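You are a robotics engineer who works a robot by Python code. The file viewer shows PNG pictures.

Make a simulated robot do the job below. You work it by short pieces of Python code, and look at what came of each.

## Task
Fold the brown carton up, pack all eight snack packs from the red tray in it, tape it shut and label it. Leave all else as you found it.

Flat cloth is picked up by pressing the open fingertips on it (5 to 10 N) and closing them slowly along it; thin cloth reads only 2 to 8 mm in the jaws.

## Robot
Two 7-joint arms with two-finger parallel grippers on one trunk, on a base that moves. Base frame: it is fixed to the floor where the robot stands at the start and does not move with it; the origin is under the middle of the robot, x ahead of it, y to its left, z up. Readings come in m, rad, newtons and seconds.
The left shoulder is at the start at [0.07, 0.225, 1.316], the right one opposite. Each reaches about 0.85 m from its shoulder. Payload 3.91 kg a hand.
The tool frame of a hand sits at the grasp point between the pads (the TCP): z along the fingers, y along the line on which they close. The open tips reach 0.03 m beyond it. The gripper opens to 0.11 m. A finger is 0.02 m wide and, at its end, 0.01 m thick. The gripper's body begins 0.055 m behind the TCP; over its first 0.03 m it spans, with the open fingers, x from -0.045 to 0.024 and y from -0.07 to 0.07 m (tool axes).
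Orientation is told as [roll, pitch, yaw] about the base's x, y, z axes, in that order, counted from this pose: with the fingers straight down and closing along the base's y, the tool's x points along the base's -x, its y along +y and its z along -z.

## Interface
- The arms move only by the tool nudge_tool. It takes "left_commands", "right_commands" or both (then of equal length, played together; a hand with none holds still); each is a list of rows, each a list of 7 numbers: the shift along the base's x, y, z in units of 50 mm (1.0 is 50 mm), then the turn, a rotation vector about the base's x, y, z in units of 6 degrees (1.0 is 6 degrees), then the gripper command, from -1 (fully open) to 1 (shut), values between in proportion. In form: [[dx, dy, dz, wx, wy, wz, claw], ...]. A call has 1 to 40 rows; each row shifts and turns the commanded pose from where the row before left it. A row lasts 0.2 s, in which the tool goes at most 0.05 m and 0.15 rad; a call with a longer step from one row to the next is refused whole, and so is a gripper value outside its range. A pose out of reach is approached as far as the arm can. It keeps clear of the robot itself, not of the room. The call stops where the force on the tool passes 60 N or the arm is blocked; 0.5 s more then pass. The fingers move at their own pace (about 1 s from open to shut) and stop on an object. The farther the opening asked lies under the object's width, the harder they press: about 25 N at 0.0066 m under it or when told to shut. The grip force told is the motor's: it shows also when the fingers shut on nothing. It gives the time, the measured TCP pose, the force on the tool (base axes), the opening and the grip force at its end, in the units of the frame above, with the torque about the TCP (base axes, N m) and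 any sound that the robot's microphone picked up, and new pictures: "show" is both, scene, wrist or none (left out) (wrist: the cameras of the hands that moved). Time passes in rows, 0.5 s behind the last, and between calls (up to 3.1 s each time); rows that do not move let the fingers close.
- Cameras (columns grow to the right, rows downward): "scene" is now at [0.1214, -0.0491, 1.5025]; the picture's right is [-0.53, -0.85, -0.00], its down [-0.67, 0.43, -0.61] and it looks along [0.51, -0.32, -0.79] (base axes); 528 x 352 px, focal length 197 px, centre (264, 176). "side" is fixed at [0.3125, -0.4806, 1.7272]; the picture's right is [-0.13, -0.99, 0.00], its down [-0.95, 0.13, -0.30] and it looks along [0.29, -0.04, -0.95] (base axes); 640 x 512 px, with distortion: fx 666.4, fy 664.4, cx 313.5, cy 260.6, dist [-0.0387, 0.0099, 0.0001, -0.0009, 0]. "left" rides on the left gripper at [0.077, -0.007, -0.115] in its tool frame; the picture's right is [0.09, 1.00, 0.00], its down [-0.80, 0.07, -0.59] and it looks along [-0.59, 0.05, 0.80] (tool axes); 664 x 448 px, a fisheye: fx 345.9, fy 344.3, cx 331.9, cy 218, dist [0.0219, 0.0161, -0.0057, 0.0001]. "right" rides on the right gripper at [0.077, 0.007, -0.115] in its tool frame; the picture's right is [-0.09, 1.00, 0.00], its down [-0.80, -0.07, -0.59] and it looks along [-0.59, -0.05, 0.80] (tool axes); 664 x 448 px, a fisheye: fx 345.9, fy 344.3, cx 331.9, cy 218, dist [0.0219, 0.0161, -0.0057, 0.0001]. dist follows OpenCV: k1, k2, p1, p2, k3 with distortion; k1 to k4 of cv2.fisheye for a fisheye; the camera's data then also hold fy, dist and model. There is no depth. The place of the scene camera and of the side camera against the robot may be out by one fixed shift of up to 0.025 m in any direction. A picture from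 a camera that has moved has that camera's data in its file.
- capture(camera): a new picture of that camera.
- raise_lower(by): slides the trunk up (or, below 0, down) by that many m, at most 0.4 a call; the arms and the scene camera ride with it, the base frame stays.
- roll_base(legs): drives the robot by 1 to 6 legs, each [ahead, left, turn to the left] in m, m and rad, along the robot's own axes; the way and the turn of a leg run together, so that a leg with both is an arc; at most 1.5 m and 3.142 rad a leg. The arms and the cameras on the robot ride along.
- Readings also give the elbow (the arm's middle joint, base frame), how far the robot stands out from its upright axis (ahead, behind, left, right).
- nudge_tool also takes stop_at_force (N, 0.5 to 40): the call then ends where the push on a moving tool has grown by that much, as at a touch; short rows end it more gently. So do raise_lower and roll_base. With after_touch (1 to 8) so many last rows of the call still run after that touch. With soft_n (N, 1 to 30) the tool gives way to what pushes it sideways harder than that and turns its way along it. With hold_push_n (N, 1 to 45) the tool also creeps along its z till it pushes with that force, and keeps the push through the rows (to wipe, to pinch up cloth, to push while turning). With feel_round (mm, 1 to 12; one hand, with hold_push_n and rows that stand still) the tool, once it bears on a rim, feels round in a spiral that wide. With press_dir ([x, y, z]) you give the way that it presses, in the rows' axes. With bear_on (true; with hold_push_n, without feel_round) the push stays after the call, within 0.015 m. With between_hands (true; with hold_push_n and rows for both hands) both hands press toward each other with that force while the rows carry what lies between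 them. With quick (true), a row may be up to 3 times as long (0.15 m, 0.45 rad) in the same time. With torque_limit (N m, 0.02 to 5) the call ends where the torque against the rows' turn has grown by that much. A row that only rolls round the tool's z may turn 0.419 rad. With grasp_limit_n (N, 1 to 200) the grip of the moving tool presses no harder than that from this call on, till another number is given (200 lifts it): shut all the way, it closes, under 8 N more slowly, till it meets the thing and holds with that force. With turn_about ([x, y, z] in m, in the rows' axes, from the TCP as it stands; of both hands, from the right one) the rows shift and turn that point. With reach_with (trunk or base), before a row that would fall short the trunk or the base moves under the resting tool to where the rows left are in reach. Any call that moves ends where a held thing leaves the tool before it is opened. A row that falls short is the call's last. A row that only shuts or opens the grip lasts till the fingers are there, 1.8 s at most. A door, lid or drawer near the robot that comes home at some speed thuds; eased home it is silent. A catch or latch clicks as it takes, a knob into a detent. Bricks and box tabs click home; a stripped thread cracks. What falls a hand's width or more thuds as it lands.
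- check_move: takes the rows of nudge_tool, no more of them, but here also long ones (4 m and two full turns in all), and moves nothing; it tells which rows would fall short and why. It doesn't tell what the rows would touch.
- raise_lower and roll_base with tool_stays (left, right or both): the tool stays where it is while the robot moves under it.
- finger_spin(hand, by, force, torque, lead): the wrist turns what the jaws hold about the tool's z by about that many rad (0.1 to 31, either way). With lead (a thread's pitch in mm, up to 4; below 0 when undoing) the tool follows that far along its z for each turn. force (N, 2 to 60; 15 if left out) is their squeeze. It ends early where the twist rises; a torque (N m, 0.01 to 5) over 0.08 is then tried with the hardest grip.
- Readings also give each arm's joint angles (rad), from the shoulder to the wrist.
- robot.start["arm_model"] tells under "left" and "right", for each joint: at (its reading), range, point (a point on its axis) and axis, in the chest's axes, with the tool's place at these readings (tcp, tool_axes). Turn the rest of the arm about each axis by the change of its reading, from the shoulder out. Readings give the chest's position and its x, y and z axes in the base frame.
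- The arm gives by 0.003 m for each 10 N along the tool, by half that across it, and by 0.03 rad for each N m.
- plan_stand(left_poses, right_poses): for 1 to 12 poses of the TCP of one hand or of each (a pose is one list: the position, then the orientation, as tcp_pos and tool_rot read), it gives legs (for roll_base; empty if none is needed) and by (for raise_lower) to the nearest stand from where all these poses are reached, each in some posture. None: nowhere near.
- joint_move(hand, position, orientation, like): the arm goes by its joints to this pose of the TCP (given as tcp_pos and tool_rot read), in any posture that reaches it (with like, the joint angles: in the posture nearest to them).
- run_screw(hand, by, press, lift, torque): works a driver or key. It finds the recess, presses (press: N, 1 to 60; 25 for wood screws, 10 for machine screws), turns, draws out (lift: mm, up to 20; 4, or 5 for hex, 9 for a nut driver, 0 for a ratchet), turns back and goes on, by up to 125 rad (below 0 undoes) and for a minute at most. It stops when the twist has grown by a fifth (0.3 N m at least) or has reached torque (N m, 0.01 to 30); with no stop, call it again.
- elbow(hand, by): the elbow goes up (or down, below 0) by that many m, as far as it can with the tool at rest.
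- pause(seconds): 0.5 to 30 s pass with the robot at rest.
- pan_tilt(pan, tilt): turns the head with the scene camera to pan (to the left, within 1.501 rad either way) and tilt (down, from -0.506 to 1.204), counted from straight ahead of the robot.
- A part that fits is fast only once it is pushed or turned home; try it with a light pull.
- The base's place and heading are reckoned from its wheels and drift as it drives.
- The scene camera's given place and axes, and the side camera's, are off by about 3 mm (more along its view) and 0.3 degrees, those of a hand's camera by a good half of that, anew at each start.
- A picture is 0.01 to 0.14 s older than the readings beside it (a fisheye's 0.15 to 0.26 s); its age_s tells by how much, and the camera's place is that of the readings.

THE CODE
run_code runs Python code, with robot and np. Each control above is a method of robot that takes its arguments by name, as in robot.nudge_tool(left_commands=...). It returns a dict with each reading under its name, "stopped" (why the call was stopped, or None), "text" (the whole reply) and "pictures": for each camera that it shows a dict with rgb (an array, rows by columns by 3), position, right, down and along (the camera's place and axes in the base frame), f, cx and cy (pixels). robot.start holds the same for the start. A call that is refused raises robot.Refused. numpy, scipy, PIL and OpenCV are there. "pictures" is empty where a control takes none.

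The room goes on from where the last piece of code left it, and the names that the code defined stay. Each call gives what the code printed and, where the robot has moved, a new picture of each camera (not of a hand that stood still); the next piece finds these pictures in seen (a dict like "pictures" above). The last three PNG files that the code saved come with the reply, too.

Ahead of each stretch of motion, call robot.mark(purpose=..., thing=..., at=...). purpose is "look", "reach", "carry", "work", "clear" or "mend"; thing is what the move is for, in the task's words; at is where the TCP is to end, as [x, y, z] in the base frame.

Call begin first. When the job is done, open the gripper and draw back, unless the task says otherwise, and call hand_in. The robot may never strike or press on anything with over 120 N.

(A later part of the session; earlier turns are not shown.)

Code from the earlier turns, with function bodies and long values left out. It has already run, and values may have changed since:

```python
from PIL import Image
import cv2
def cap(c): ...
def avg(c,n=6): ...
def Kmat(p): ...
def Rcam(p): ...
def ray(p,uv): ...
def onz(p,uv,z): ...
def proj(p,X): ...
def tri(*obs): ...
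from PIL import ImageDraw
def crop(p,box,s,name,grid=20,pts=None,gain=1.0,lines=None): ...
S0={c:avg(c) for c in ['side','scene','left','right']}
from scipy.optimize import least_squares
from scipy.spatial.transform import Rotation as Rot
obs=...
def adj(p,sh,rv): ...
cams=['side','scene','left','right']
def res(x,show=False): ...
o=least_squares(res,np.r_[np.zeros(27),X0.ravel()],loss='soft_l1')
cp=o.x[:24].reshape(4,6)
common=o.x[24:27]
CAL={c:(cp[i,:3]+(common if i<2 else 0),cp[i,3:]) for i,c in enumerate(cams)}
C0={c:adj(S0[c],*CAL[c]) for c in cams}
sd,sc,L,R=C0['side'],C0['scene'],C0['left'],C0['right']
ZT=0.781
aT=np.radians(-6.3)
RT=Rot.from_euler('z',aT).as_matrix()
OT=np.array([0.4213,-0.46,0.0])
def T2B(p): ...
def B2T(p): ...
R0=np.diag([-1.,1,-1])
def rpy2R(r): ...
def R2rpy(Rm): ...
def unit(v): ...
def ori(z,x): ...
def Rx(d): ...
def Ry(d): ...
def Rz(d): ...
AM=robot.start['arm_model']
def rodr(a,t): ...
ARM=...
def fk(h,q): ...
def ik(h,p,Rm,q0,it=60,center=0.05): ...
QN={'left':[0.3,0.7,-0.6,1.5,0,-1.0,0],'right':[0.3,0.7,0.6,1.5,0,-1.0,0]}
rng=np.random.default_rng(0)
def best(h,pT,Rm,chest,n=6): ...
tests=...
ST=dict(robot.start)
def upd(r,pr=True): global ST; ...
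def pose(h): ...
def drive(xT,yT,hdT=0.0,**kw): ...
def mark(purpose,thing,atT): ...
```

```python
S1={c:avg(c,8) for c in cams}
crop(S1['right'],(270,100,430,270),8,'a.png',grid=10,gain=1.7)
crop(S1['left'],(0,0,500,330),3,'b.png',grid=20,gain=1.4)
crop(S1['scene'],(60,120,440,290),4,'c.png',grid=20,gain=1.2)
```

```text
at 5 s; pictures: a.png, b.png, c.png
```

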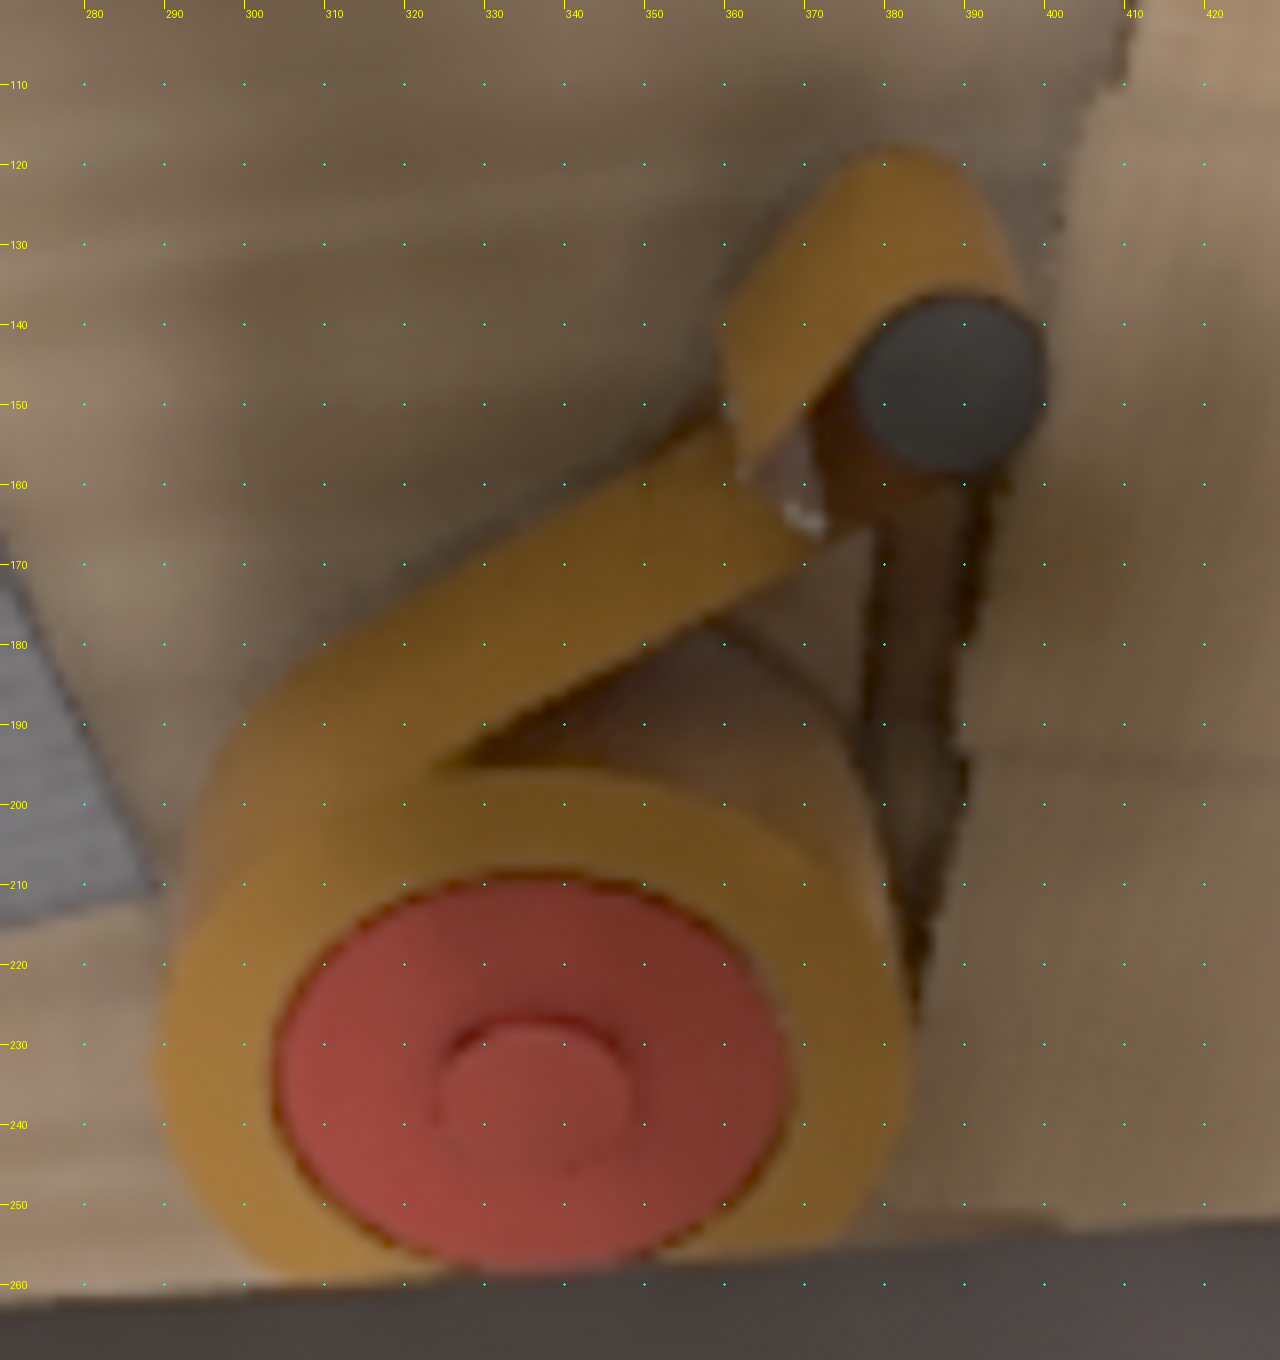

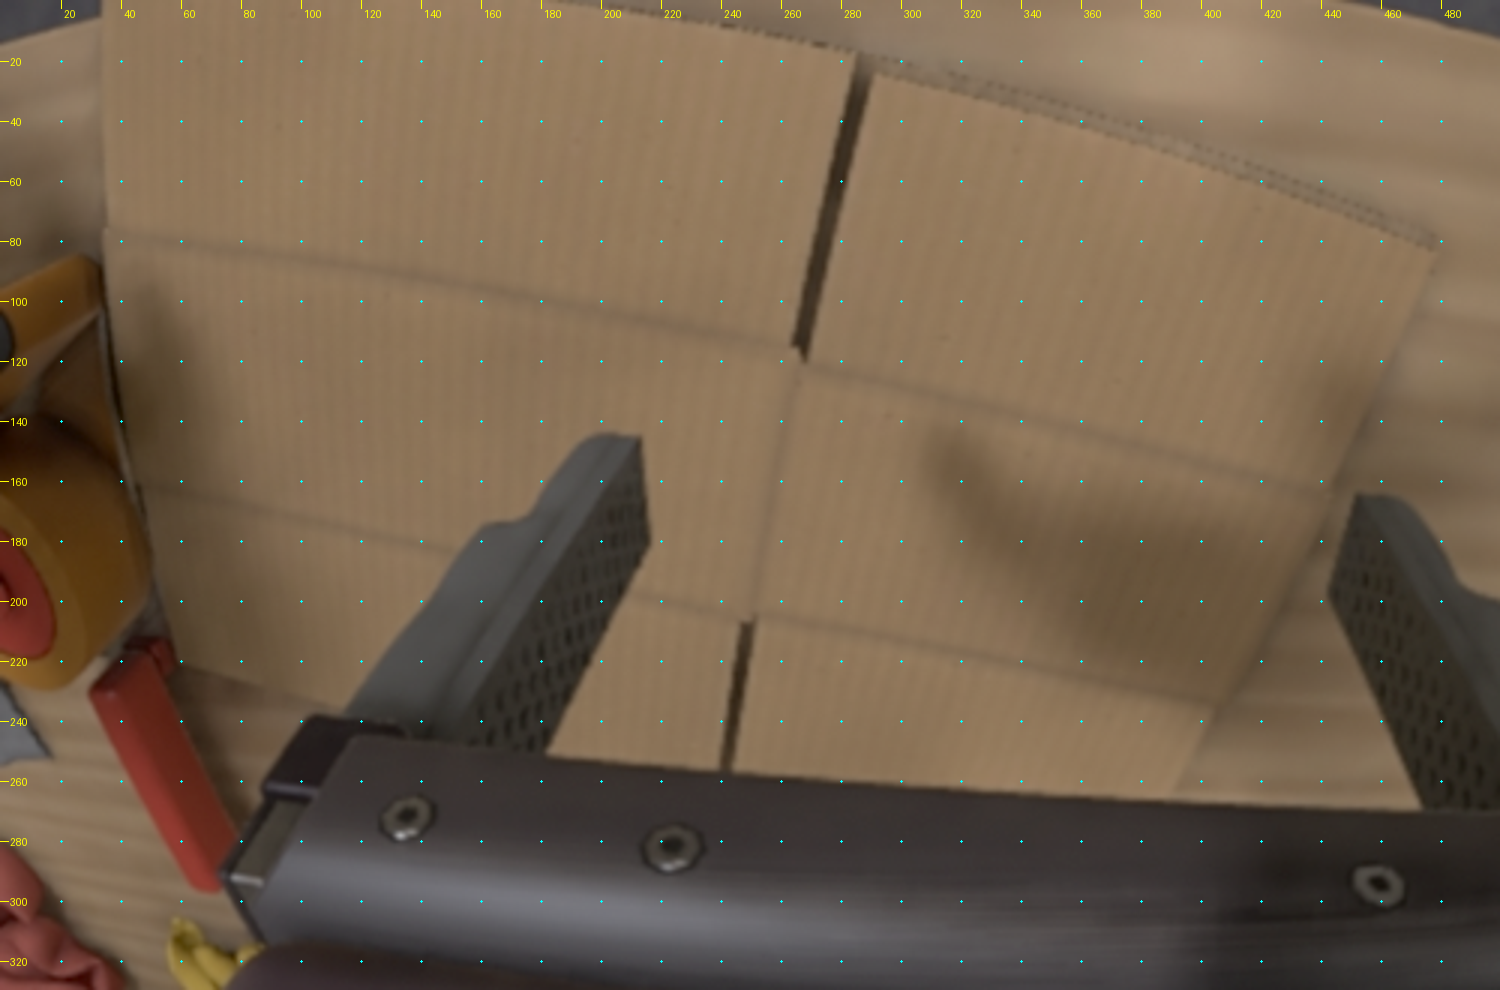

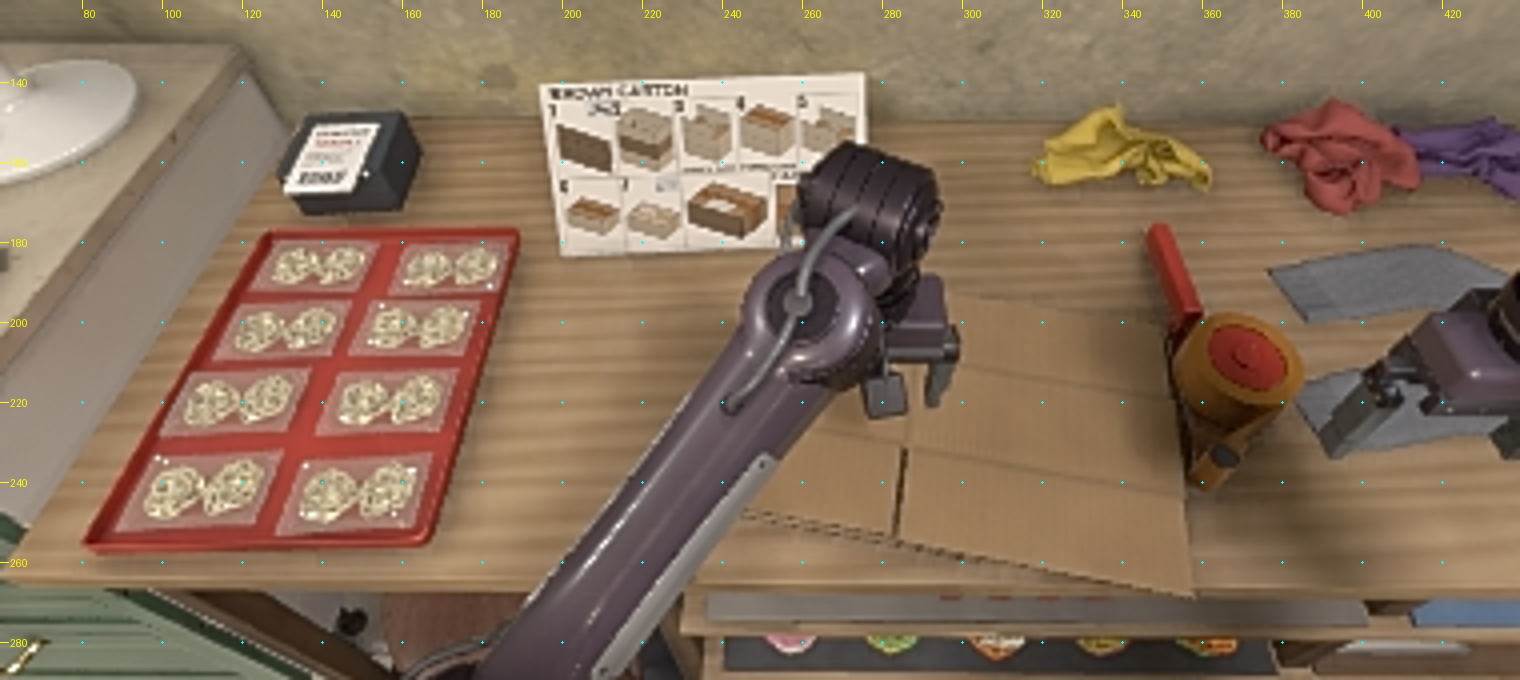

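```python
add={'nl':[('left1',(478.5,82))],'slotend':[('left1',(287,20)),('scene1',(283.6,254))],'slotroot':[('left1',(266.5,117)),('scene1',(285.8,231.5))],
'cnl':[('left1',(444,165))],'cfl':[('left1',(404.5,235))],'roller':[('right1',(388.3,147.3)),('scene1',(365.7,233.7))],'hub':[('right1',(336,237)),('scene1',(371.5,208.3))],
'nr':[('right1',(426.5,28.5)),('scene1',(357.3,268.5))],'cardtr':[('scene1',(275.3,137.7))],'cardtl':[('scene1',(194.5,140.8))],'cardbl':[('scene1',(199.7,183))],
'pack':[('scene1',(161.7,251.8))],'sock':[('right1',(265.5,157)),('scene1',(393.5,233))],'sock2':[('scene1',(376.5,187)),('left1',(17,252))]}
obs2={k:v+add.get(k,[]) for k,v in obs.items()}
obs2['fsroot']=[('side',(347.5,222.5)),('left1',(249,206.5))]
obs2['cnr']=[('side',(517,317)),('right1',(408,111)),('left1',(35,76.5))]
obs2['cfr']=[('side',(522,249)),('right1',(390,194)),('left1',(45,161))]
obs2['lab_nl']=[('scene',(135.5,162.5)),('scene1',(130.2,167.7))]
obs2['lab_nr']=[('scene',(154,156)),('scene1',(147.7,167.7))]
obs2['lab_fl']=[('scene',(130.5,146)),('scene1',(138.3,150.7))]
obs2['lab_fr']=[('scene',(148.5,140.5)),('scene1',(154.3,150.3))]
obs2['hold_bl']=[('scene',(137.5,169.5)),('scene1',(135,173))]
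names=list(obs2)
def adjl(p,sh,rv,world=np.zeros(3)):
    Rc=Rcam(p); return adj(p,Rc@sh+world,Rc@rv)
def move2d(p,d):
    Rm=Rot.from_euler('z',d[2]).as_matrix(); q=dict(p); c=np.array([0.08,-0.42,0])
    q['position']=Rm@(np.array(p['position'])-c)+c+[d[0],d[1],0]
    for k in ['right','down','along']: q[k]=Rm@np.array(p[k])
    return q
def camset(x):
    cp=x[:24].reshape(4,6); common=x[24:27]; od=x[27:30]; C={}
    for i,c in enumerate(cams):
        C[c]=move2d(adjl(S0[c],cp[i,:3],cp[i,3:],common if i<2 else np.zeros(3)),od)
        if c!='side': C[c+'1']=adjl(S1[c],cp[i,:3],cp[i,3:],(RT@common) if i<2 else np.zeros(3))
    return C
Ci=camset(np.r_[np.zeros(24),common,np.zeros(3)])
X0=np.array([tri(*[(Ci[c],uv) for c,uv in obs2[n]])[0] for n in names])
def res2(x,show=False):
    C=camset(x); X=x[30:].reshape(-1,3); cp=x[:24].reshape(4,6); r=[]
    for n,Xi in zip(names,X):
        es=[proj(C[c],Xi)-uv for c,uv in obs2[n]]; r+=list(np.ravel(es)/0.6)
        if show: print(n,B2T(Xi).round(4),np.abs(es).max(1).round(1))
    r+=list(x[24:27]/0.015)+list(x[27:30]/0.02)
    for i,c in enumerate(cams):
        r+=list(cp[i,:3]/(0.004 if i<2 else 0.002)); r+=list(cp[i,3:]/(0.005 if i<2 else 0.003))
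    return np.array(r)
o2=least_squares(res2,np.r_[np.zeros(24),common,np.zeros(3),X0.ravel()],loss='soft_l1')
res2(o2.x,True); print(o2.x[:24].reshape(4,6),o2.x[24:30])
CX=o2.x[:30].copy()
def toT(p):
    q=dict(p); q['position']=B2T(p['position'])
    for k in ['right','down','along']: q[k]=np.array(p[k])@RT
    return q
SIDE=toT(camset(CX)['side'])
def cal(c,p):
    if c=='side':
        q=dict(SIDE); q['rgb']=p['rgb']; return q
    i=cams.index(c); cp=CX[:24].reshape(4,6); hd=ST['robot x, y, heading'][2]
    return toT(adjl(p,cp[i,:3],cp[i,3:],Rot.from_euler('z',hd).as_matrix()@CX[24:27] if i<2 else np.zeros(3)))
def look(n=4,cs=cams): return {c:cal(c,avg(c,n)) for c in cs}
def ortho(p,x0,x1,y0,y1,z,res,name=None,step=0.02,gain=1.3):
    xs=np.arange(x1,x0,-res); ys=np.arange(y1,y0,-res); Y,X=np.meshgrid(ys,xs)
    uv=proj(p,np.c_[X.ravel(),Y.ravel(),np.full(X.size,z)]).reshape(*X.shape,2).astype(np.float32)
    a=cv2.remap(p['rgb'],uv[...,0],uv[...,1],cv2.INTER_CUBIC); a=(255*(a/255.)**(1/gain)).astype(np.uint8)
    im=Image.fromarray(a); d=ImageDraw.Draw(im)
    for x in np.arange(np.ceil(x0/step)*step,x1,step):
        v=(x1-x)/res; d.text((2,v-5),'%.2f'%x,fill='yellow')
        for y in np.arange(np.ceil(y0/step)*step,y1,step):
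            u=(y1-y)/res; d.ellipse([u-1,v-1,u+1,v+1],fill='cyan')
    for y in np.arange(np.ceil(y0/step)*step,y1,step): d.text(((y1-y)/res-12,2),'%.2f'%y,fill='yellow')
    if name: im.save(name)
    return im
V1={c:cal(c,S1[c]) for c in cams}
ortho(V1['right'],0.06,0.26,-0.48,-0.32,0.835,0.0002,'a.png',0.01,1.7)
ortho(V1['side'],0.06,0.41,-0.48,-0.32,0.835,0.0003,'b.png',0.02,1.5)
```

```text
nl [0.0693 0.1279 0.7868] [0.6 1.4 0.2 0.7]
nr [-0.0101 -0.2978  0.795 ] [0.2 0.6 0.4 0.4 0.8]
slotend [ 0.0359 -0.0481  0.7905] [1.  0.3 0.6 0.5 0.8]
slotroot [ 0.1239 -0.0615  0.7939] [0.1 0.7 0.4 0.2]
cnl [0.1579 0.113  0.7886] [0.2 1.1 1.4 0.6 1.2]
cfl [0.2543 0.0948 0.7849] [0.9 0.4 0.1 0.4]
fl [0.3385 0.0781 0.7903] [0.1 0.2]
fslot [ 0.3117 -0.0954  0.7938] [0.1 0.6]
roller [ 0.0984 -0.3427  0.8365] [0.2 0.2 0.3 0.1 0.4]
hub [ 0.2031 -0.4012  0.8401] [0.2 0.5 0.1 0.3 0.3]
cardbr [ 0.3893 -0.0335  0.7872] [0.1 0.  0.1]
cardtr [ 0.4875 -0.0265  0.9605] [0.1 0.1 0.4 0.5]
cardtl [0.463  0.3312 0.9604] [0.1 0.1 0.4]
cardbl [0.3629 0.3241 0.7875] [0.1 0.3 0.5]
pack [0.0405 0.3834 0.7997] [0.1 0.2 0.4 0.6]
sock [ 0.1242 -0.4761  0.7855] [0.9 0.5 0.4 0.4 0.9]
sock2 [ 0.3541 -0.4979  0.7857] [0.7 0.4 0.3 0.2]
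fsroot [ 0.2216 -0.0798  0.7978] [0.2 0.1]
cnr [ 0.0767 -0.3159  0.795 ] [0.1 0.1 0. ]
cfr [ 0.1781 -0.3344  0.7962] [0.8 0.6 0.2]
lab_nl [0.3958 0.6324 0.856 ] [0. 0.]
lab_nr [0.4001 0.5553 0.8551] [0.3 0.4]
lab_fl [0.5096 0.6434 0.8592] [0.1 0.1]
lab_fr [0.5104 0.564  0.8613] [0. 0.]
hold_bl [0.4207 0.6525 0.7923] [0.1 0.1]
[[ 0.0008  0.0025  0.0011 -0.0075 -0.0017 -0.005 ]
 [ 0.0026  0.0018 -0.003   0.0031  0.005  -0.0017]
 [ 0.0003 -0.0002  0.001   0.002   0.002   0.0025]
 [-0.0003  0.0004 -0.001  -0.0017 -0.0023 -0.0028]] [-0.0083  0.0017 -0.0076  0.0025  0.0066  0.0022]
at 5 s; pictures: a.png, b.png
```

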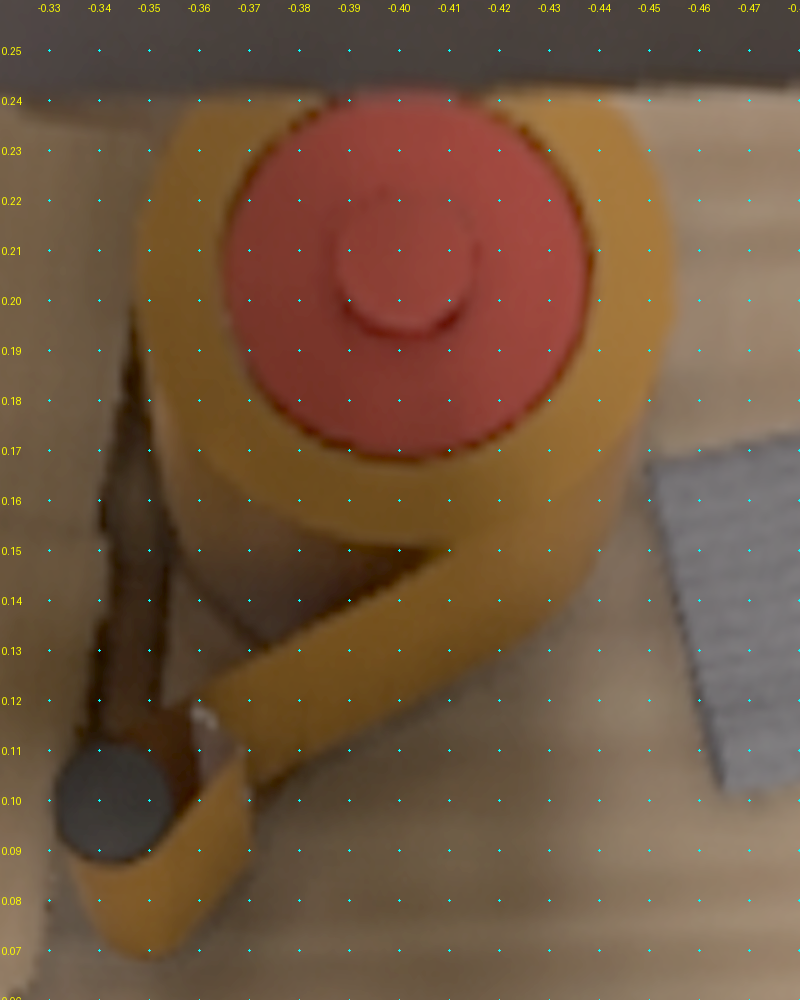

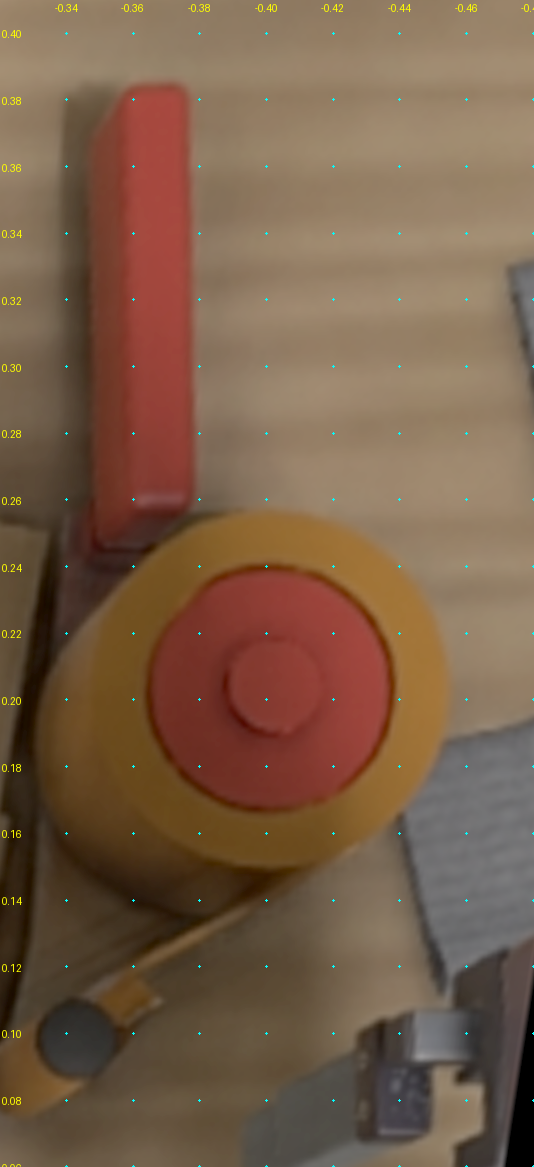

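```python
from scipy.interpolate import PchipInterpolator, CubicHermiteSpline
GW={'left':0.11,'right':0.11}
def w2g(w): return float(np.clip(1-2*w/0.11,-1,1))
def path(h,keys,n,start=None,ease=True):
    """keys: (t,pos,R,w); None keeps the one before. Returns n+1 samples."""
    p0,Q0=start if start is not None else pose(h)
    ts=[0.];ps=[np.array(p0)];Qs=[Q0];ws=[GW[h]]
    for t,p,Q,w in keys:
        ts.append(t); ps.append(ps[-1] if p is None else np.array(p,float)); Qs.append(Qs[-1] if Q is None else Q); ws.append(ws[-1] if w is None else w)
    ts=np.array(ts); tt=np.minimum(np.arange(n+1)*0.2,ts[-1])
    qs=[Rot.from_matrix(Q).as_quat() for Q in Qs]
    for i in range(1,len(qs)):
        if qs[i]@qs[i-1]<0: qs[i]=-qs[i]
    def sp(Y):
        Y=np.array(Y)
        d=PchipInterpolator(ts,Y).derivative()(ts)
        if ease: d[0]=0; d[-1]=0
        return CubicHermiteSpline(ts,Y,d)(tt)
    return sp(ps),Rot.from_quat(sp(qs)).as_matrix(),np.interp(tt,ts,ws)
def torows(P,Q,W):
    rows=[]
    for i in range(1,len(P)):
        d=RT@(P[i]-P[i-1])/0.05; w=RT@Rot.from_matrix(Q[i]@Q[i-1].T).as_rotvec()/np.radians(6)
        rows.append([float(v) for v in np.r_[d,w,w2g(W[i])]])
    return rows
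def over(rows):
    a=np.array(rows); return max(np.linalg.norm(a[:,:3],axis=1).max()/0.97,np.linalg.norm(a[:,3:6],axis=1).max()*np.radians(6)/0.146)
def plan(left=None,right=None,start={},ease=True):
    K={h:k for h,k in (('left',left),('right',right)) if k}; s=1.0
    for it in range(12):
        n=int(np.ceil(max(k[-1][0] for k in K.values())*s/0.2-1e-6))
        S={h:path(h,[(a[0]*s,)+tuple(a[1:]) for a in k],n,start.get(h),ease) for h,k in K.items()}
        rows={h:torows(*S[h]) for h in K}; ov=max(over(r) for r in rows.values())
        if ov<=1: break
        s*=ov*1.01
    return rows,S
def chk(left=None,right=None,**kw):
    rows,S=plan(left,right,**kw); n=len(next(iter(rows.values())))
    if n>40:
        k=int(np.ceil(n/40)); idx=list(range(0,n,k))+[n]
        rows={h:torows(*[a[idx] for a in S[h]]) for h in S}
    r=robot.check_move(**{h+'_commands':v for h,v in rows.items()}); print(n,'rows:',r['text']); return r
CMD={}
def play(rows,S=None,pr=True,**kw):
    n=len(next(iter(rows.values()))); m=int(np.ceil(n/40)); cut=np.linspace(0,n,m+1).round().astype(int)
    for a,b in zip(cut[:-1],cut[1:]):
        r=robot.nudge_tool(**{h+'_commands':v[a:b] for h,v in rows.items()},**kw)
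        for h,v in rows.items(): GW[h]=(1-v[b-1][6])*0.055
        upd(r,pr and (b==n or bool(r['stopped'])))
        if r['stopped']: break
    if S:
        for h in S:
            CMD[h]=(S[h][0][-1],S[h][1][-1]); p,Q=pose(h)
            if pr: print('  ',h,'off by',((p-CMD[h][0])*1000).round(1),'mm',np.degrees(Rot.from_matrix(Q@CMD[h][1].T).magnitude()).round(1),'deg')
    return r
def go(left=None,right=None,start={},ease=True,pr=True,**kw):
    rows,S=plan(left,right,start,ease); return play(rows,S,pr,**kw)
def bdir(d): return [float(v) for v in RT@unit(d)]
def tip2tcp(tip,Q,off=(0,0,0.03)): return np.array(tip,float)-Q@np.array(off,float)
yaw=-10.5; U=Rz(yaw)@[0,-1,0]; Vv=Rz(yaw)@[1,0,0]; Z=np.array([0,0,1.])
Amid=np.array([0.206,0.104,0]); Cmid=np.array([0.127,-0.325,0])
QL=ori(-Z,-U); QR=ori(-Z,U)
pl=Amid+0.022*U+[0,0,0.790+0.03+0.012]
Lk=[(1.6,pl+[-0.01,-0.005,0.04],Rz(8)@QL,0.07),(2.6,pl,QL,0.065)]
Rk=[(2.6,[0.125,-0.29,0.93],QR,0.055)]
chk(Lk,Rk)
```

```text
28 rows: every row is in reach
at 5 s; pictures: scene, side
```

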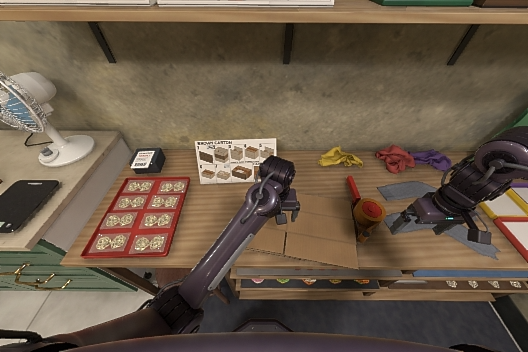

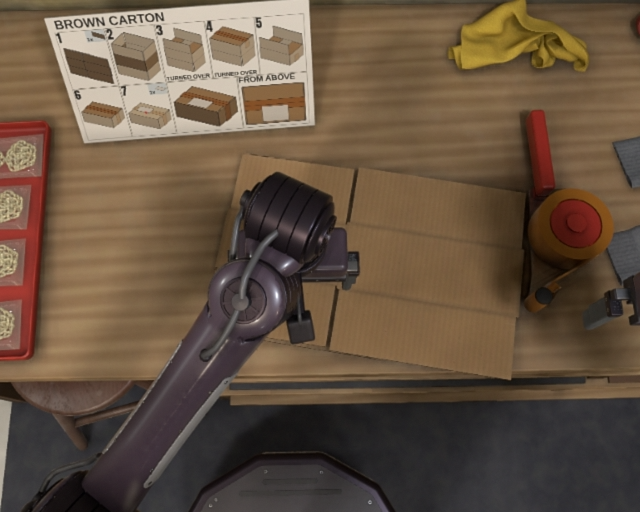

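```python
def spl(h,keys,start=None):
    p0,Q0=start if start is not None else pose(h)
    ts=[0.];ps=[np.array(p0)];Qs=[Q0];ws=[GW[h]]
    for t,p,Q,w in keys:
        ts.append(t); ps.append(ps[-1] if p is None else np.array(p,float)); Qs.append(Qs[-1] if Q is None else Q); ws.append(ws[-1] if w is None else w)
    ts=np.array(ts,float); qs=[Rot.from_matrix(Q).as_quat() for Q in Qs]
    for i in range(1,len(qs)):
        if qs[i]@qs[i-1]<0: qs[i]=-qs[i]
    fp=PchipInterpolator(ts,np.array(ps)); fq=PchipInterpolator(ts,np.array(qs))
    def f(tt):
        tt=np.clip(tt,0,ts[-1]); return fp(tt),Rot.from_quat(fq(tt)).as_matrix(),np.interp(tt,ts,ws)
    return f,ts[-1]
def plan(left=None,right=None,start={},v=0.2,w=0.68,ramp=2.0,hold=0,pre=0):
    F={h:spl(h,k,start.get(h)) for h,k in (('left',left),('right',right)) if k}
    T=max(f[1] for f in F.values()); tt=np.linspace(0,T,801); c=np.full(800,1e-6)
    vv=np.array([v(t) for t in tt[1:]]) if callable(v) else v
    for h,(f,_) in F.items():
        P,Q,W=f(tt); r=Rot.from_matrix(Q)
        c=np.maximum(c,np.maximum(np.maximum(np.linalg.norm(np.diff(P,axis=0),axis=1)/vv,(r[1:]*r[:-1].inv()).magnitude()/w),np.abs(np.diff(W))/0.11))
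    cum=np.r_[0,np.cumsum(c)]; n=1
    while True:
        k=np.arange(n); sp=np.minimum(1,np.minimum(k+1,n-k)/(ramp+1e-9)) if ramp>1 else np.ones(n)
        if sp.sum()*0.2>=cum[-1]: break
        n+=1
    s=np.r_[0,np.cumsum(sp)]/sp.sum()*cum[-1]; ts=np.r_[[0]*pre,np.interp(s,cum,tt),[T]*hold]
    S={h:f(ts) for h,(f,_) in F.items()}
    return {h:torows(*S[h]) for h in S},S
PK=('start','v','w','ramp','hold','pre')
def go(left=None,right=None,pr=True,**kw):
    rows,S=plan(left,right,**{k:kw.pop(k) for k in PK if k in kw}); return play(rows,S,pr,**kw)
mark('reach','brown carton',pl)
r=go(Lk,Rk,v=0.15)
```

```text
t=5.2 stopped=stopped in row 1 (left hand): the arm was blocked (arm near the robot's body); the commanded pose is now the measured one
 l p=[ 0.0895 -0.0062  0.9766] z=[ 0.  0. -1.] x=[-1.   -0.01 -0.  ] F=[ 0.3 -0.3  0.3] M=[ 0.   -0.01  0.01] w=0.1097 g=0.0 q=[ 0.3  -0.13 -0.66  1.66  0.2  -1.98  0.48]
 r p=[ 0.0307 -0.3913  1.023 ] z=[ 0.  0. -1.] x=[-1.   -0.01 -0.  ] F=[-0.2  0.2  0.1] M=[-0.01 -0.01  0.02] w=0.1097 g=0.1 q=[-0.52  1.81  0.26  1.96 -1.25  0.09  2.07]
 | left joints allow a turn about the tool's z of: [3.84, -2.618] right joints allow a turn about the tool's z of: [0.873, -5.411] stops so far: 1 stopped in row 1 (left hand): the arm was blocked (arm near the robot's body); the commanded pose is now the measured one
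   left off by [-112.5  -88.6  144.6] mm 100.9 deg
   right off by [ -94.3 -101.3   93. ] mm 79.0 deg
at 5 s; pictures: scene, side
```

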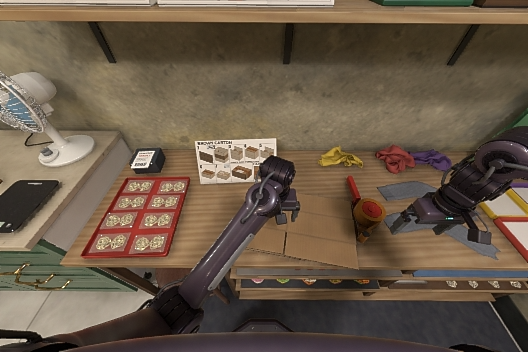

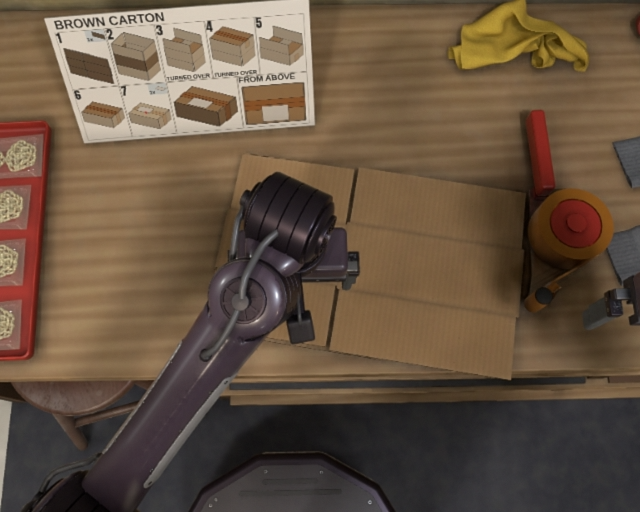

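```python
def chk(left=None,right=None,**kw):
    rows,S=plan(left,right,**kw); n=len(next(iter(rows.values())))
    if n>40:
        k=int(np.ceil(n/40)); idx=list(range(0,n,k))+[n]
        rows={h:torows(*[a[idx] for a in S[h]]) for h in S}
    r=robot.check_move(**{h+'_commands':v for h,v in rows.items()}); print(n,'rows:',r['text']); return r
r=chk(Lk,Rk,v=0.15); print(r.keys())
rows,S=plan(Lk,Rk,v=0.15); print(np.round(rows['left'][:3],3))
p0=pose('left')[0]
Lk2=[(0.5,p0+[0.0,0.05,-0.035],Rz(-25)@R0,0.095),(1.6,pl+[-0.02,0.0,0.04],Rz(12)@QL,0.07),(2.6,pl,QL,0.065)]
r=chk(Lk2,Rk,v=0.15)
rows,S=plan(Lk2,Rk,v=0.15); print(np.round(rows['left'][:3],3))
```

```text
18 rows: every row is in reach
dict_keys(['stopped', 'text', 'every row is in reach', 'pictures'])
[[ 0.096  0.064 -0.073  0.     0.001 -0.616 -0.184]
 [ 0.185  0.123 -0.142  0.001  0.002 -1.232 -0.189]
 [ 0.178  0.118 -0.138  0.001  0.002 -1.232 -0.195]]
17 rows: every row is in reach
[[ 0.02   0.177 -0.106 -0.001  0.004 -0.622 -0.262]
 [ 0.037  0.339 -0.21  -0.002  0.008 -1.244 -0.423]
 [ 0.032  0.289 -0.204 -0.001  0.006 -1.244 -0.583]]
at 5 s; pictures: scene, side
```

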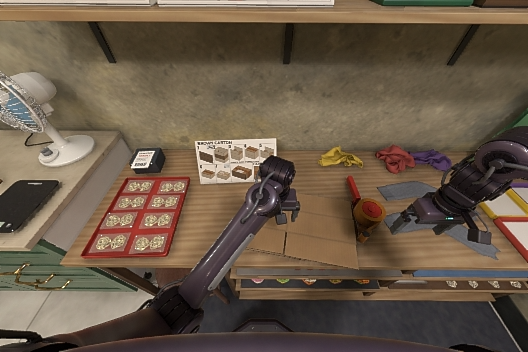

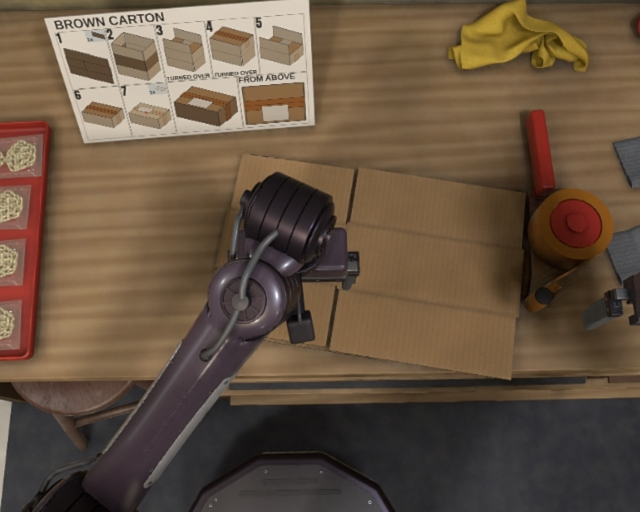

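```python
import re
def play(rows,S=None,pr=True,**kw):
    n=len(next(iter(rows.values()))); m=int(np.ceil(n/40)); cut=np.linspace(0,n,m+1).round().astype(int)
    for a,b in zip(cut[:-1],cut[1:]):
        r=robot.nudge_tool(**{h+'_commands':v[a:b] for h,v in rows.items()},**kw)
        e=b
        if r['stopped']:
            mm=re.search(r'row (\d+)',str(r['stopped'])); e=a+int(mm.group(1)) if mm else b
        for h,v in rows.items(): GW[h]=(1-v[min(e,b)-1][6])*0.055
        upd(r,pr and (b==n or bool(r['stopped']))); r['row']=e
        if r['stopped']: break
    if S:
        for h in S:
            CMD[h]=(S[h][0][-1],S[h][1][-1]); p,Q=pose(h)
            if pr and not r['stopped']: print('  ',h,'off by',((p-CMD[h][0])*1000).round(1),'mm',np.degrees(Rot.from_matrix(Q@CMD[h][1].T).magnitude()).round(1),'deg')
    return r
GW={'left':0.11,'right':0.11}
r=go(Lk2,Rk,v=0.15)
```

```text
t=5.8 stopped=stopped in row 1 (left hand): the arm was blocked (arm near the robot's body); the commanded pose is now the measured one
 l p=[ 0.0896 -0.0056  0.9761] z=[ 0.  0. -1.] x=[-1.   -0.01 -0.  ] F=[ 0.4 -0.3 -0.2] M=[ 0.   -0.01  0.02] w=0.1097 g=0.0 q=[ 0.3  -0.13 -0.66  1.66  0.2  -1.99  0.48]
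 r p=[ 0.0307 -0.3914  1.023 ] z=[ 0.  0. -1.] x=[-1.   -0.01 -0.  ] F=[ 0.1  0.  -0.2] M=[ 0.   -0.01  0.  ] w=0.1097 g=0.1 q=[-0.52  1.81  0.26  1.96 -1.25  0.09  2.07]
 | left joints allow a turn about the tool's z of: [3.84, -2.618] right joints allow a turn about the tool's z of: [0.873, -5.411] stops so far: 2 stopped in row 1 (left hand): the arm was blocked (arm near the robot's body); the commanded pose is now the measured one
at 6 s; pictures: scene, side
```

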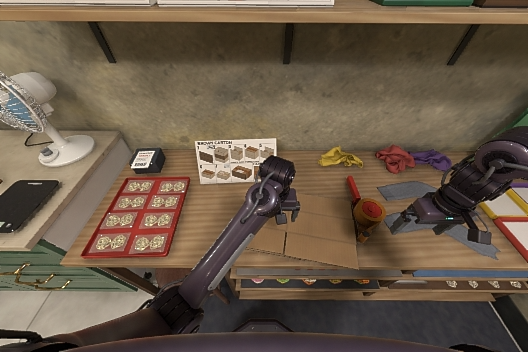

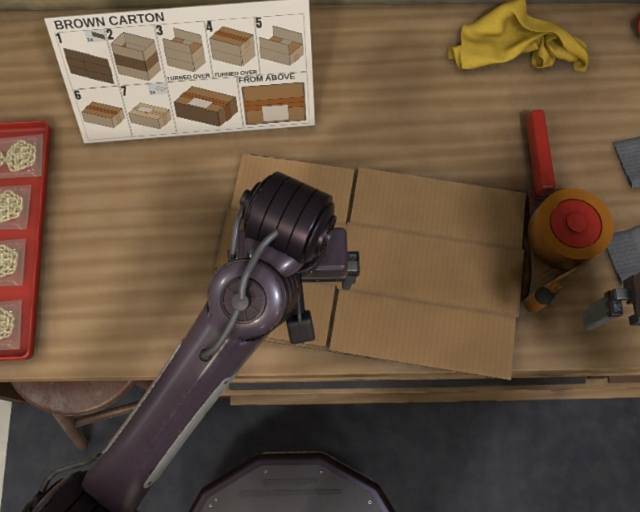

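```python
def chest(): return B2T(ST['chest position'])
def chestR(): return RT.T@np.array(ST['chest axes']).T
def ikT(h,p,Q,q0,**k):
    Rc=chestR(); q,e,mg,pts=ik(h,Rc.T@(np.array(p)-chest()),Rc.T@Q,q0,**k); return q,e,mg,pts@Rc.T+chest()
def jmove(h,p,Q,like=None):
    kw={} if like is None else {'like':[float(a) for a in like]}
    return upd(robot.joint_move(hand=h,position=[float(a) for a in T2B(p)],orientation=[float(a) for a in R2rpy(RT@Q)],**kw))
GW={'left':0.11,'right':0.11}
tgt=pl+[-0.01,0,0.06]
q,e,mg,pts=ikT('left',tgt,QL,[0.8,0.6,-1.0,1.0,-1.0,-0.6,0.0]); print(q.round(2),e,mg,pts.round(2))
mark('reach','brown carton',tgt)
r=jmove('left',tgt,QL,q)
```

```text
[ 1.39  0.16 -1.85  1.05 -1.21 -0.    0.72] 4.344471787112469e-16 0.2525358211541944 [[-0.28  0.18  1.32]
 [-0.28  0.25  1.32]
 [-0.19  0.26  1.3 ]
 [ 0.01  0.28  1.26]
 [ 0.19  0.08  1.16]
 [ 0.19  0.08  1.08]
 [ 0.19  0.08  1.03]]
Traceback (most recent call last):
  File "code14", line 13, in <module>
    r=jmove('left',tgt,QL,q)
  File "code14", line 8, in jmove
    return upd(robot.joint_move(hand=h,position=[float(a) for a in T2B(p)],orientation=[float(a) for a in R2rpy(RT@Q)],**kw))
               ~~~~~~~~~~~~~~~~^^^^^^^^^^^^^^^^^^^^^^^^^^^^^^^^^^^^^^^^^^^^^^^^^^^^^^^^^^^^^^^^^^^^^^^^^^^^^^^^^^^^^^^^^^^^^
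Refused: it found no way there; nothing moved
at 6 s; pictures: scene, side
```

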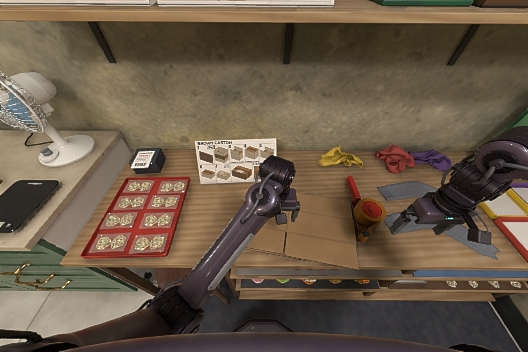

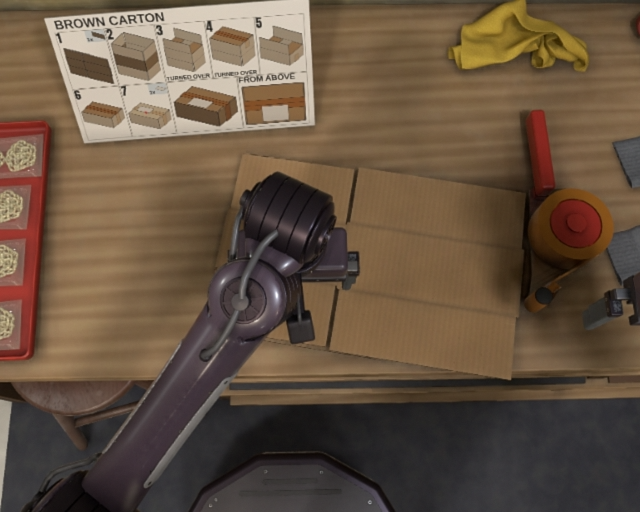

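```python
r=upd(robot.elbow(hand='left',by=0.08)); print(B2T(r['left_elbow']))
```

```text
t=6.2 stopped=None
 l p=[ 0.0895 -0.0056  0.9756] z=[ 0.  0. -1.] x=[-1.   -0.01 -0.  ] F=[ 0.   0.  -0.4] M=[ 0.04 -0.01  0.01] w=0.1097 g=0.0 q=[ 0.3  -0.13 -0.66  1.66  0.2  -1.98  0.48]
 r p=[ 0.0307 -0.3913  1.023 ] z=[ 0.  0. -1.] x=[-1.   -0.01 -0.  ] F=[ 0.1 -0.1  0.7] M=[-0.03  0.01  0.02] w=0.1097 g=0.1 q=[-0.52  1.81  0.26  1.96 -1.25  0.09  2.07]
 | left hand out of reach, approached as far as the arm can: row 1 stops so far: 2
[-0.1745  0.199   1.0388]
at 6 s; pictures: scene, side
```

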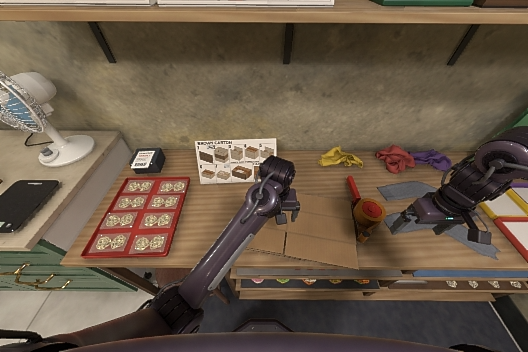

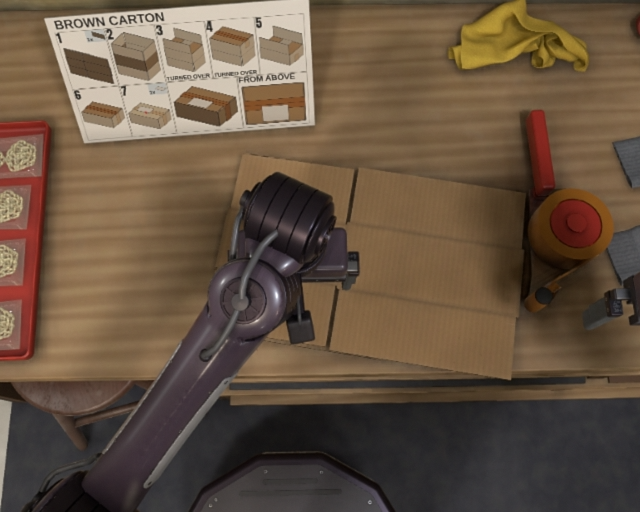

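```python
p0=pose('left')[0]
Lk3=[(0.6,p0+[0.045,0.09,-0.04],Ry(-14)@Rz(-15)@R0,0.10),(1.6,pl+[-0.015,0.01,0.045],Ry(-6)@Rz(25)@QL,0.075),(2.6,pl,QL,0.065)]
rows,S=plan(Lk3,Rk,v=0.2,ramp=1); print(np.round(rows['left'][:3],3))
r=chk(Lk3,Rk,v=0.2,ramp=1)
mark('reach','brown carton',pl)
if r['every row is in reach']: r=go(Lk3,Rk,v=0.2,ramp=1)
```

```text
[[ 0.354  0.662 -0.235 -0.009 -0.962 -0.512 -0.948]
 [ 0.368  0.645 -0.258  0.022 -0.877 -0.796 -0.89 ]
 [ 0.352  0.379 -0.289  0.128 -0.486 -1.154 -0.822]]
15 rows: every row is in reach
at 6 s; pictures: scene, side
```

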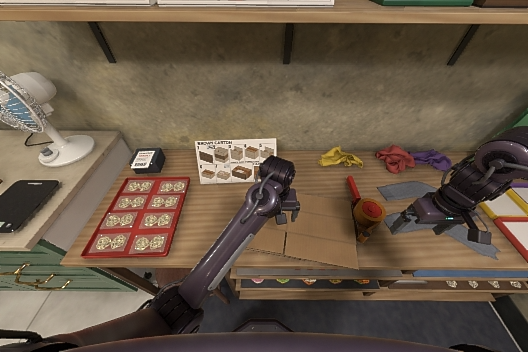

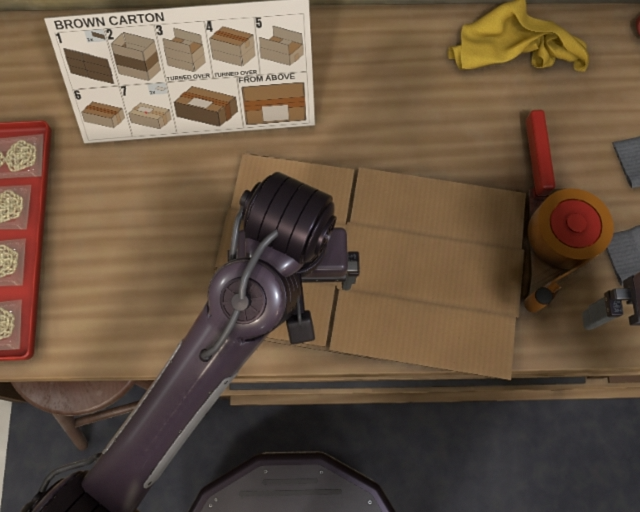

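```python
print(repr(r['every row is in reach']))
def ok(r): return r['text'].strip().startswith('every row is in reach')
r=go(Lk3,Rk,v=0.2,ramp=1)
```

```text
''
t=10.4 stopped=None
 l p=[0.2027 0.0838 0.8308] z=[-0.  0. -1.] x=[ 0.18  0.98 -0.  ] F=[-1.2 -0.8  0.1] M=[-0.02  0.04  0.01] w=0.0651 g=0.0 q=[ 0.52 -0.1  -0.27  0.96 -0.59 -1.48 -0.88]
 r p=[ 0.1255 -0.2895  0.9279] z=[ 0.  0. -1.] x=[-0.18 -0.98 -0.  ] F=[-0.1  0.2  0.3] M=[-0.02 -0.    0.01] w=0.0550 g=0.1 q=[-1.14  2.47  0.42  1.69 -0.68  0.24  1.12]
 | left joints allow a turn about the tool's z of: [4.014, -1.571] right joints allow a turn about the tool's z of: [1.92, -4.189] stops so far: 2
   left off by [ 0.7  1.4 -1.2] mm 0.2 deg
   right off by [ 0.5  0.5 -2.1] mm 0.2 deg
at 10 s; pictures: scene, right, left, side
```

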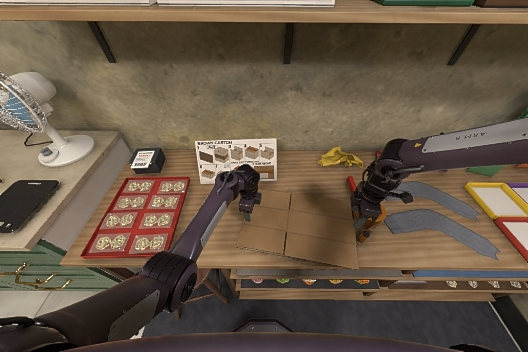

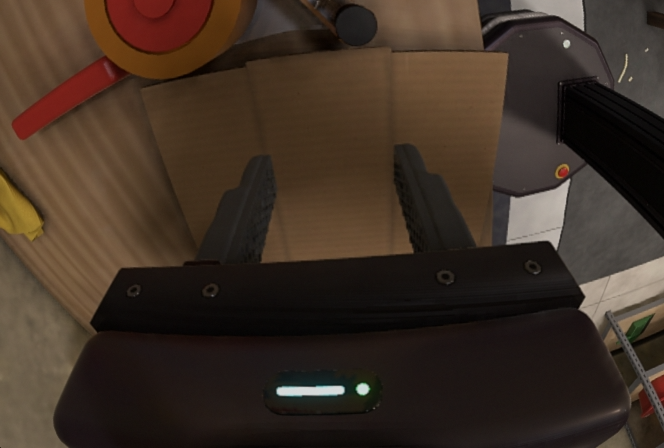

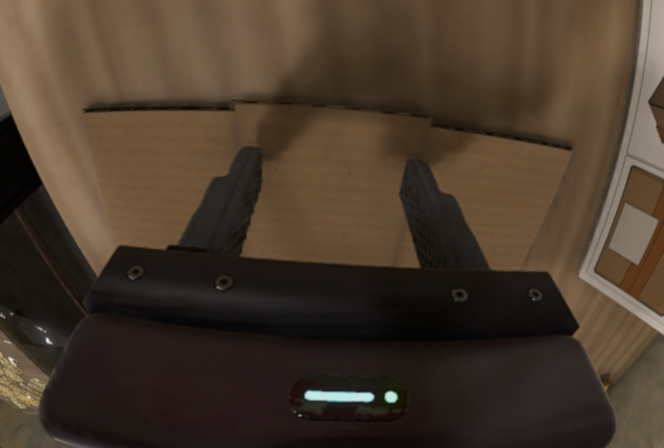

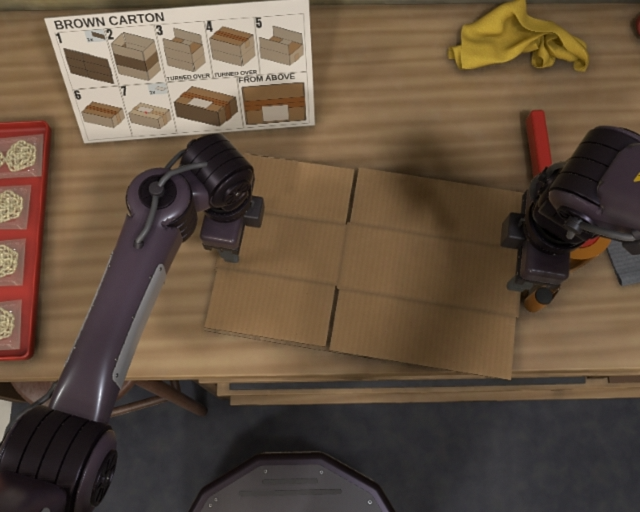

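```python
p0=pose('left')[0]
mark('work','brown carton',p0+[0,0.06,-0.012])
r=go([(1,p0+[0,0,-0.008],None,None)],v=0.03,hold=4,hold_push_n=4)
p0=pose('left')[0]
r=go([(1,p0+[0.0,0.06,0],None,None)],v=0.05,hold_push_n=4,hold=2)
```

```text
t=12.0 stopped=None
 l p=[0.2034 0.0836 0.8178] z=[ 0. -0. -1.] x=[ 0.18  0.98 -0.  ] F=[ 0.  -0.2  5. ] M=[-0.01  0.01  0.01] w=0.0650 g=0.1 q=[ 0.54 -0.09 -0.3   0.91 -0.57 -1.43 -0.89]
 r p=[ 0.1252 -0.2898  0.928 ] z=[ 0.  0. -1.] x=[-0.18 -0.98 -0.  ] F=[-0.8  0.6  0.5] M=[-0.02  0.01  0.  ] w=0.0550 g=0.1 q=[-1.14  2.47  0.42  1.69 -0.68  0.24  1.12]
 | left joints allow a turn about the tool's z of: [4.014, -1.396] stops so far: 2
   left off by [ 0.6 -0.1 -5. ] mm 0.1 deg
t=14.4 stopped=None
 l p=[0.203  0.1432 0.8149] z=[-0.  0. -1.] x=[ 0.18  0.98 -0.  ] F=[ 0.4  0.6 -0.3] M=[ 0.02 -0.04  0.  ] w=0.0651 g=0.0 q=[ 0.49 -0.01 -0.2   0.98 -0.66 -1.44 -0.93]
 r p=[ 0.1254 -0.2895  0.9281] z=[ 0.  0. -1.] x=[-0.18 -0.98 -0.  ] F=[-0.  -0.7 -0.8] M=[-0.01  0.03 -0.04] w=0.0550 g=0.2 q=[-1.14  2.47  0.42  1.69 -0.68  0.24  1.12]
 | left joints allow a turn about the tool's z of: [4.014, -2.443] stops so far: 2
   left off by [-0.3 -0.4 -2.9] mm 0.1 deg
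at 14 s; pictures: scene, left, side
```

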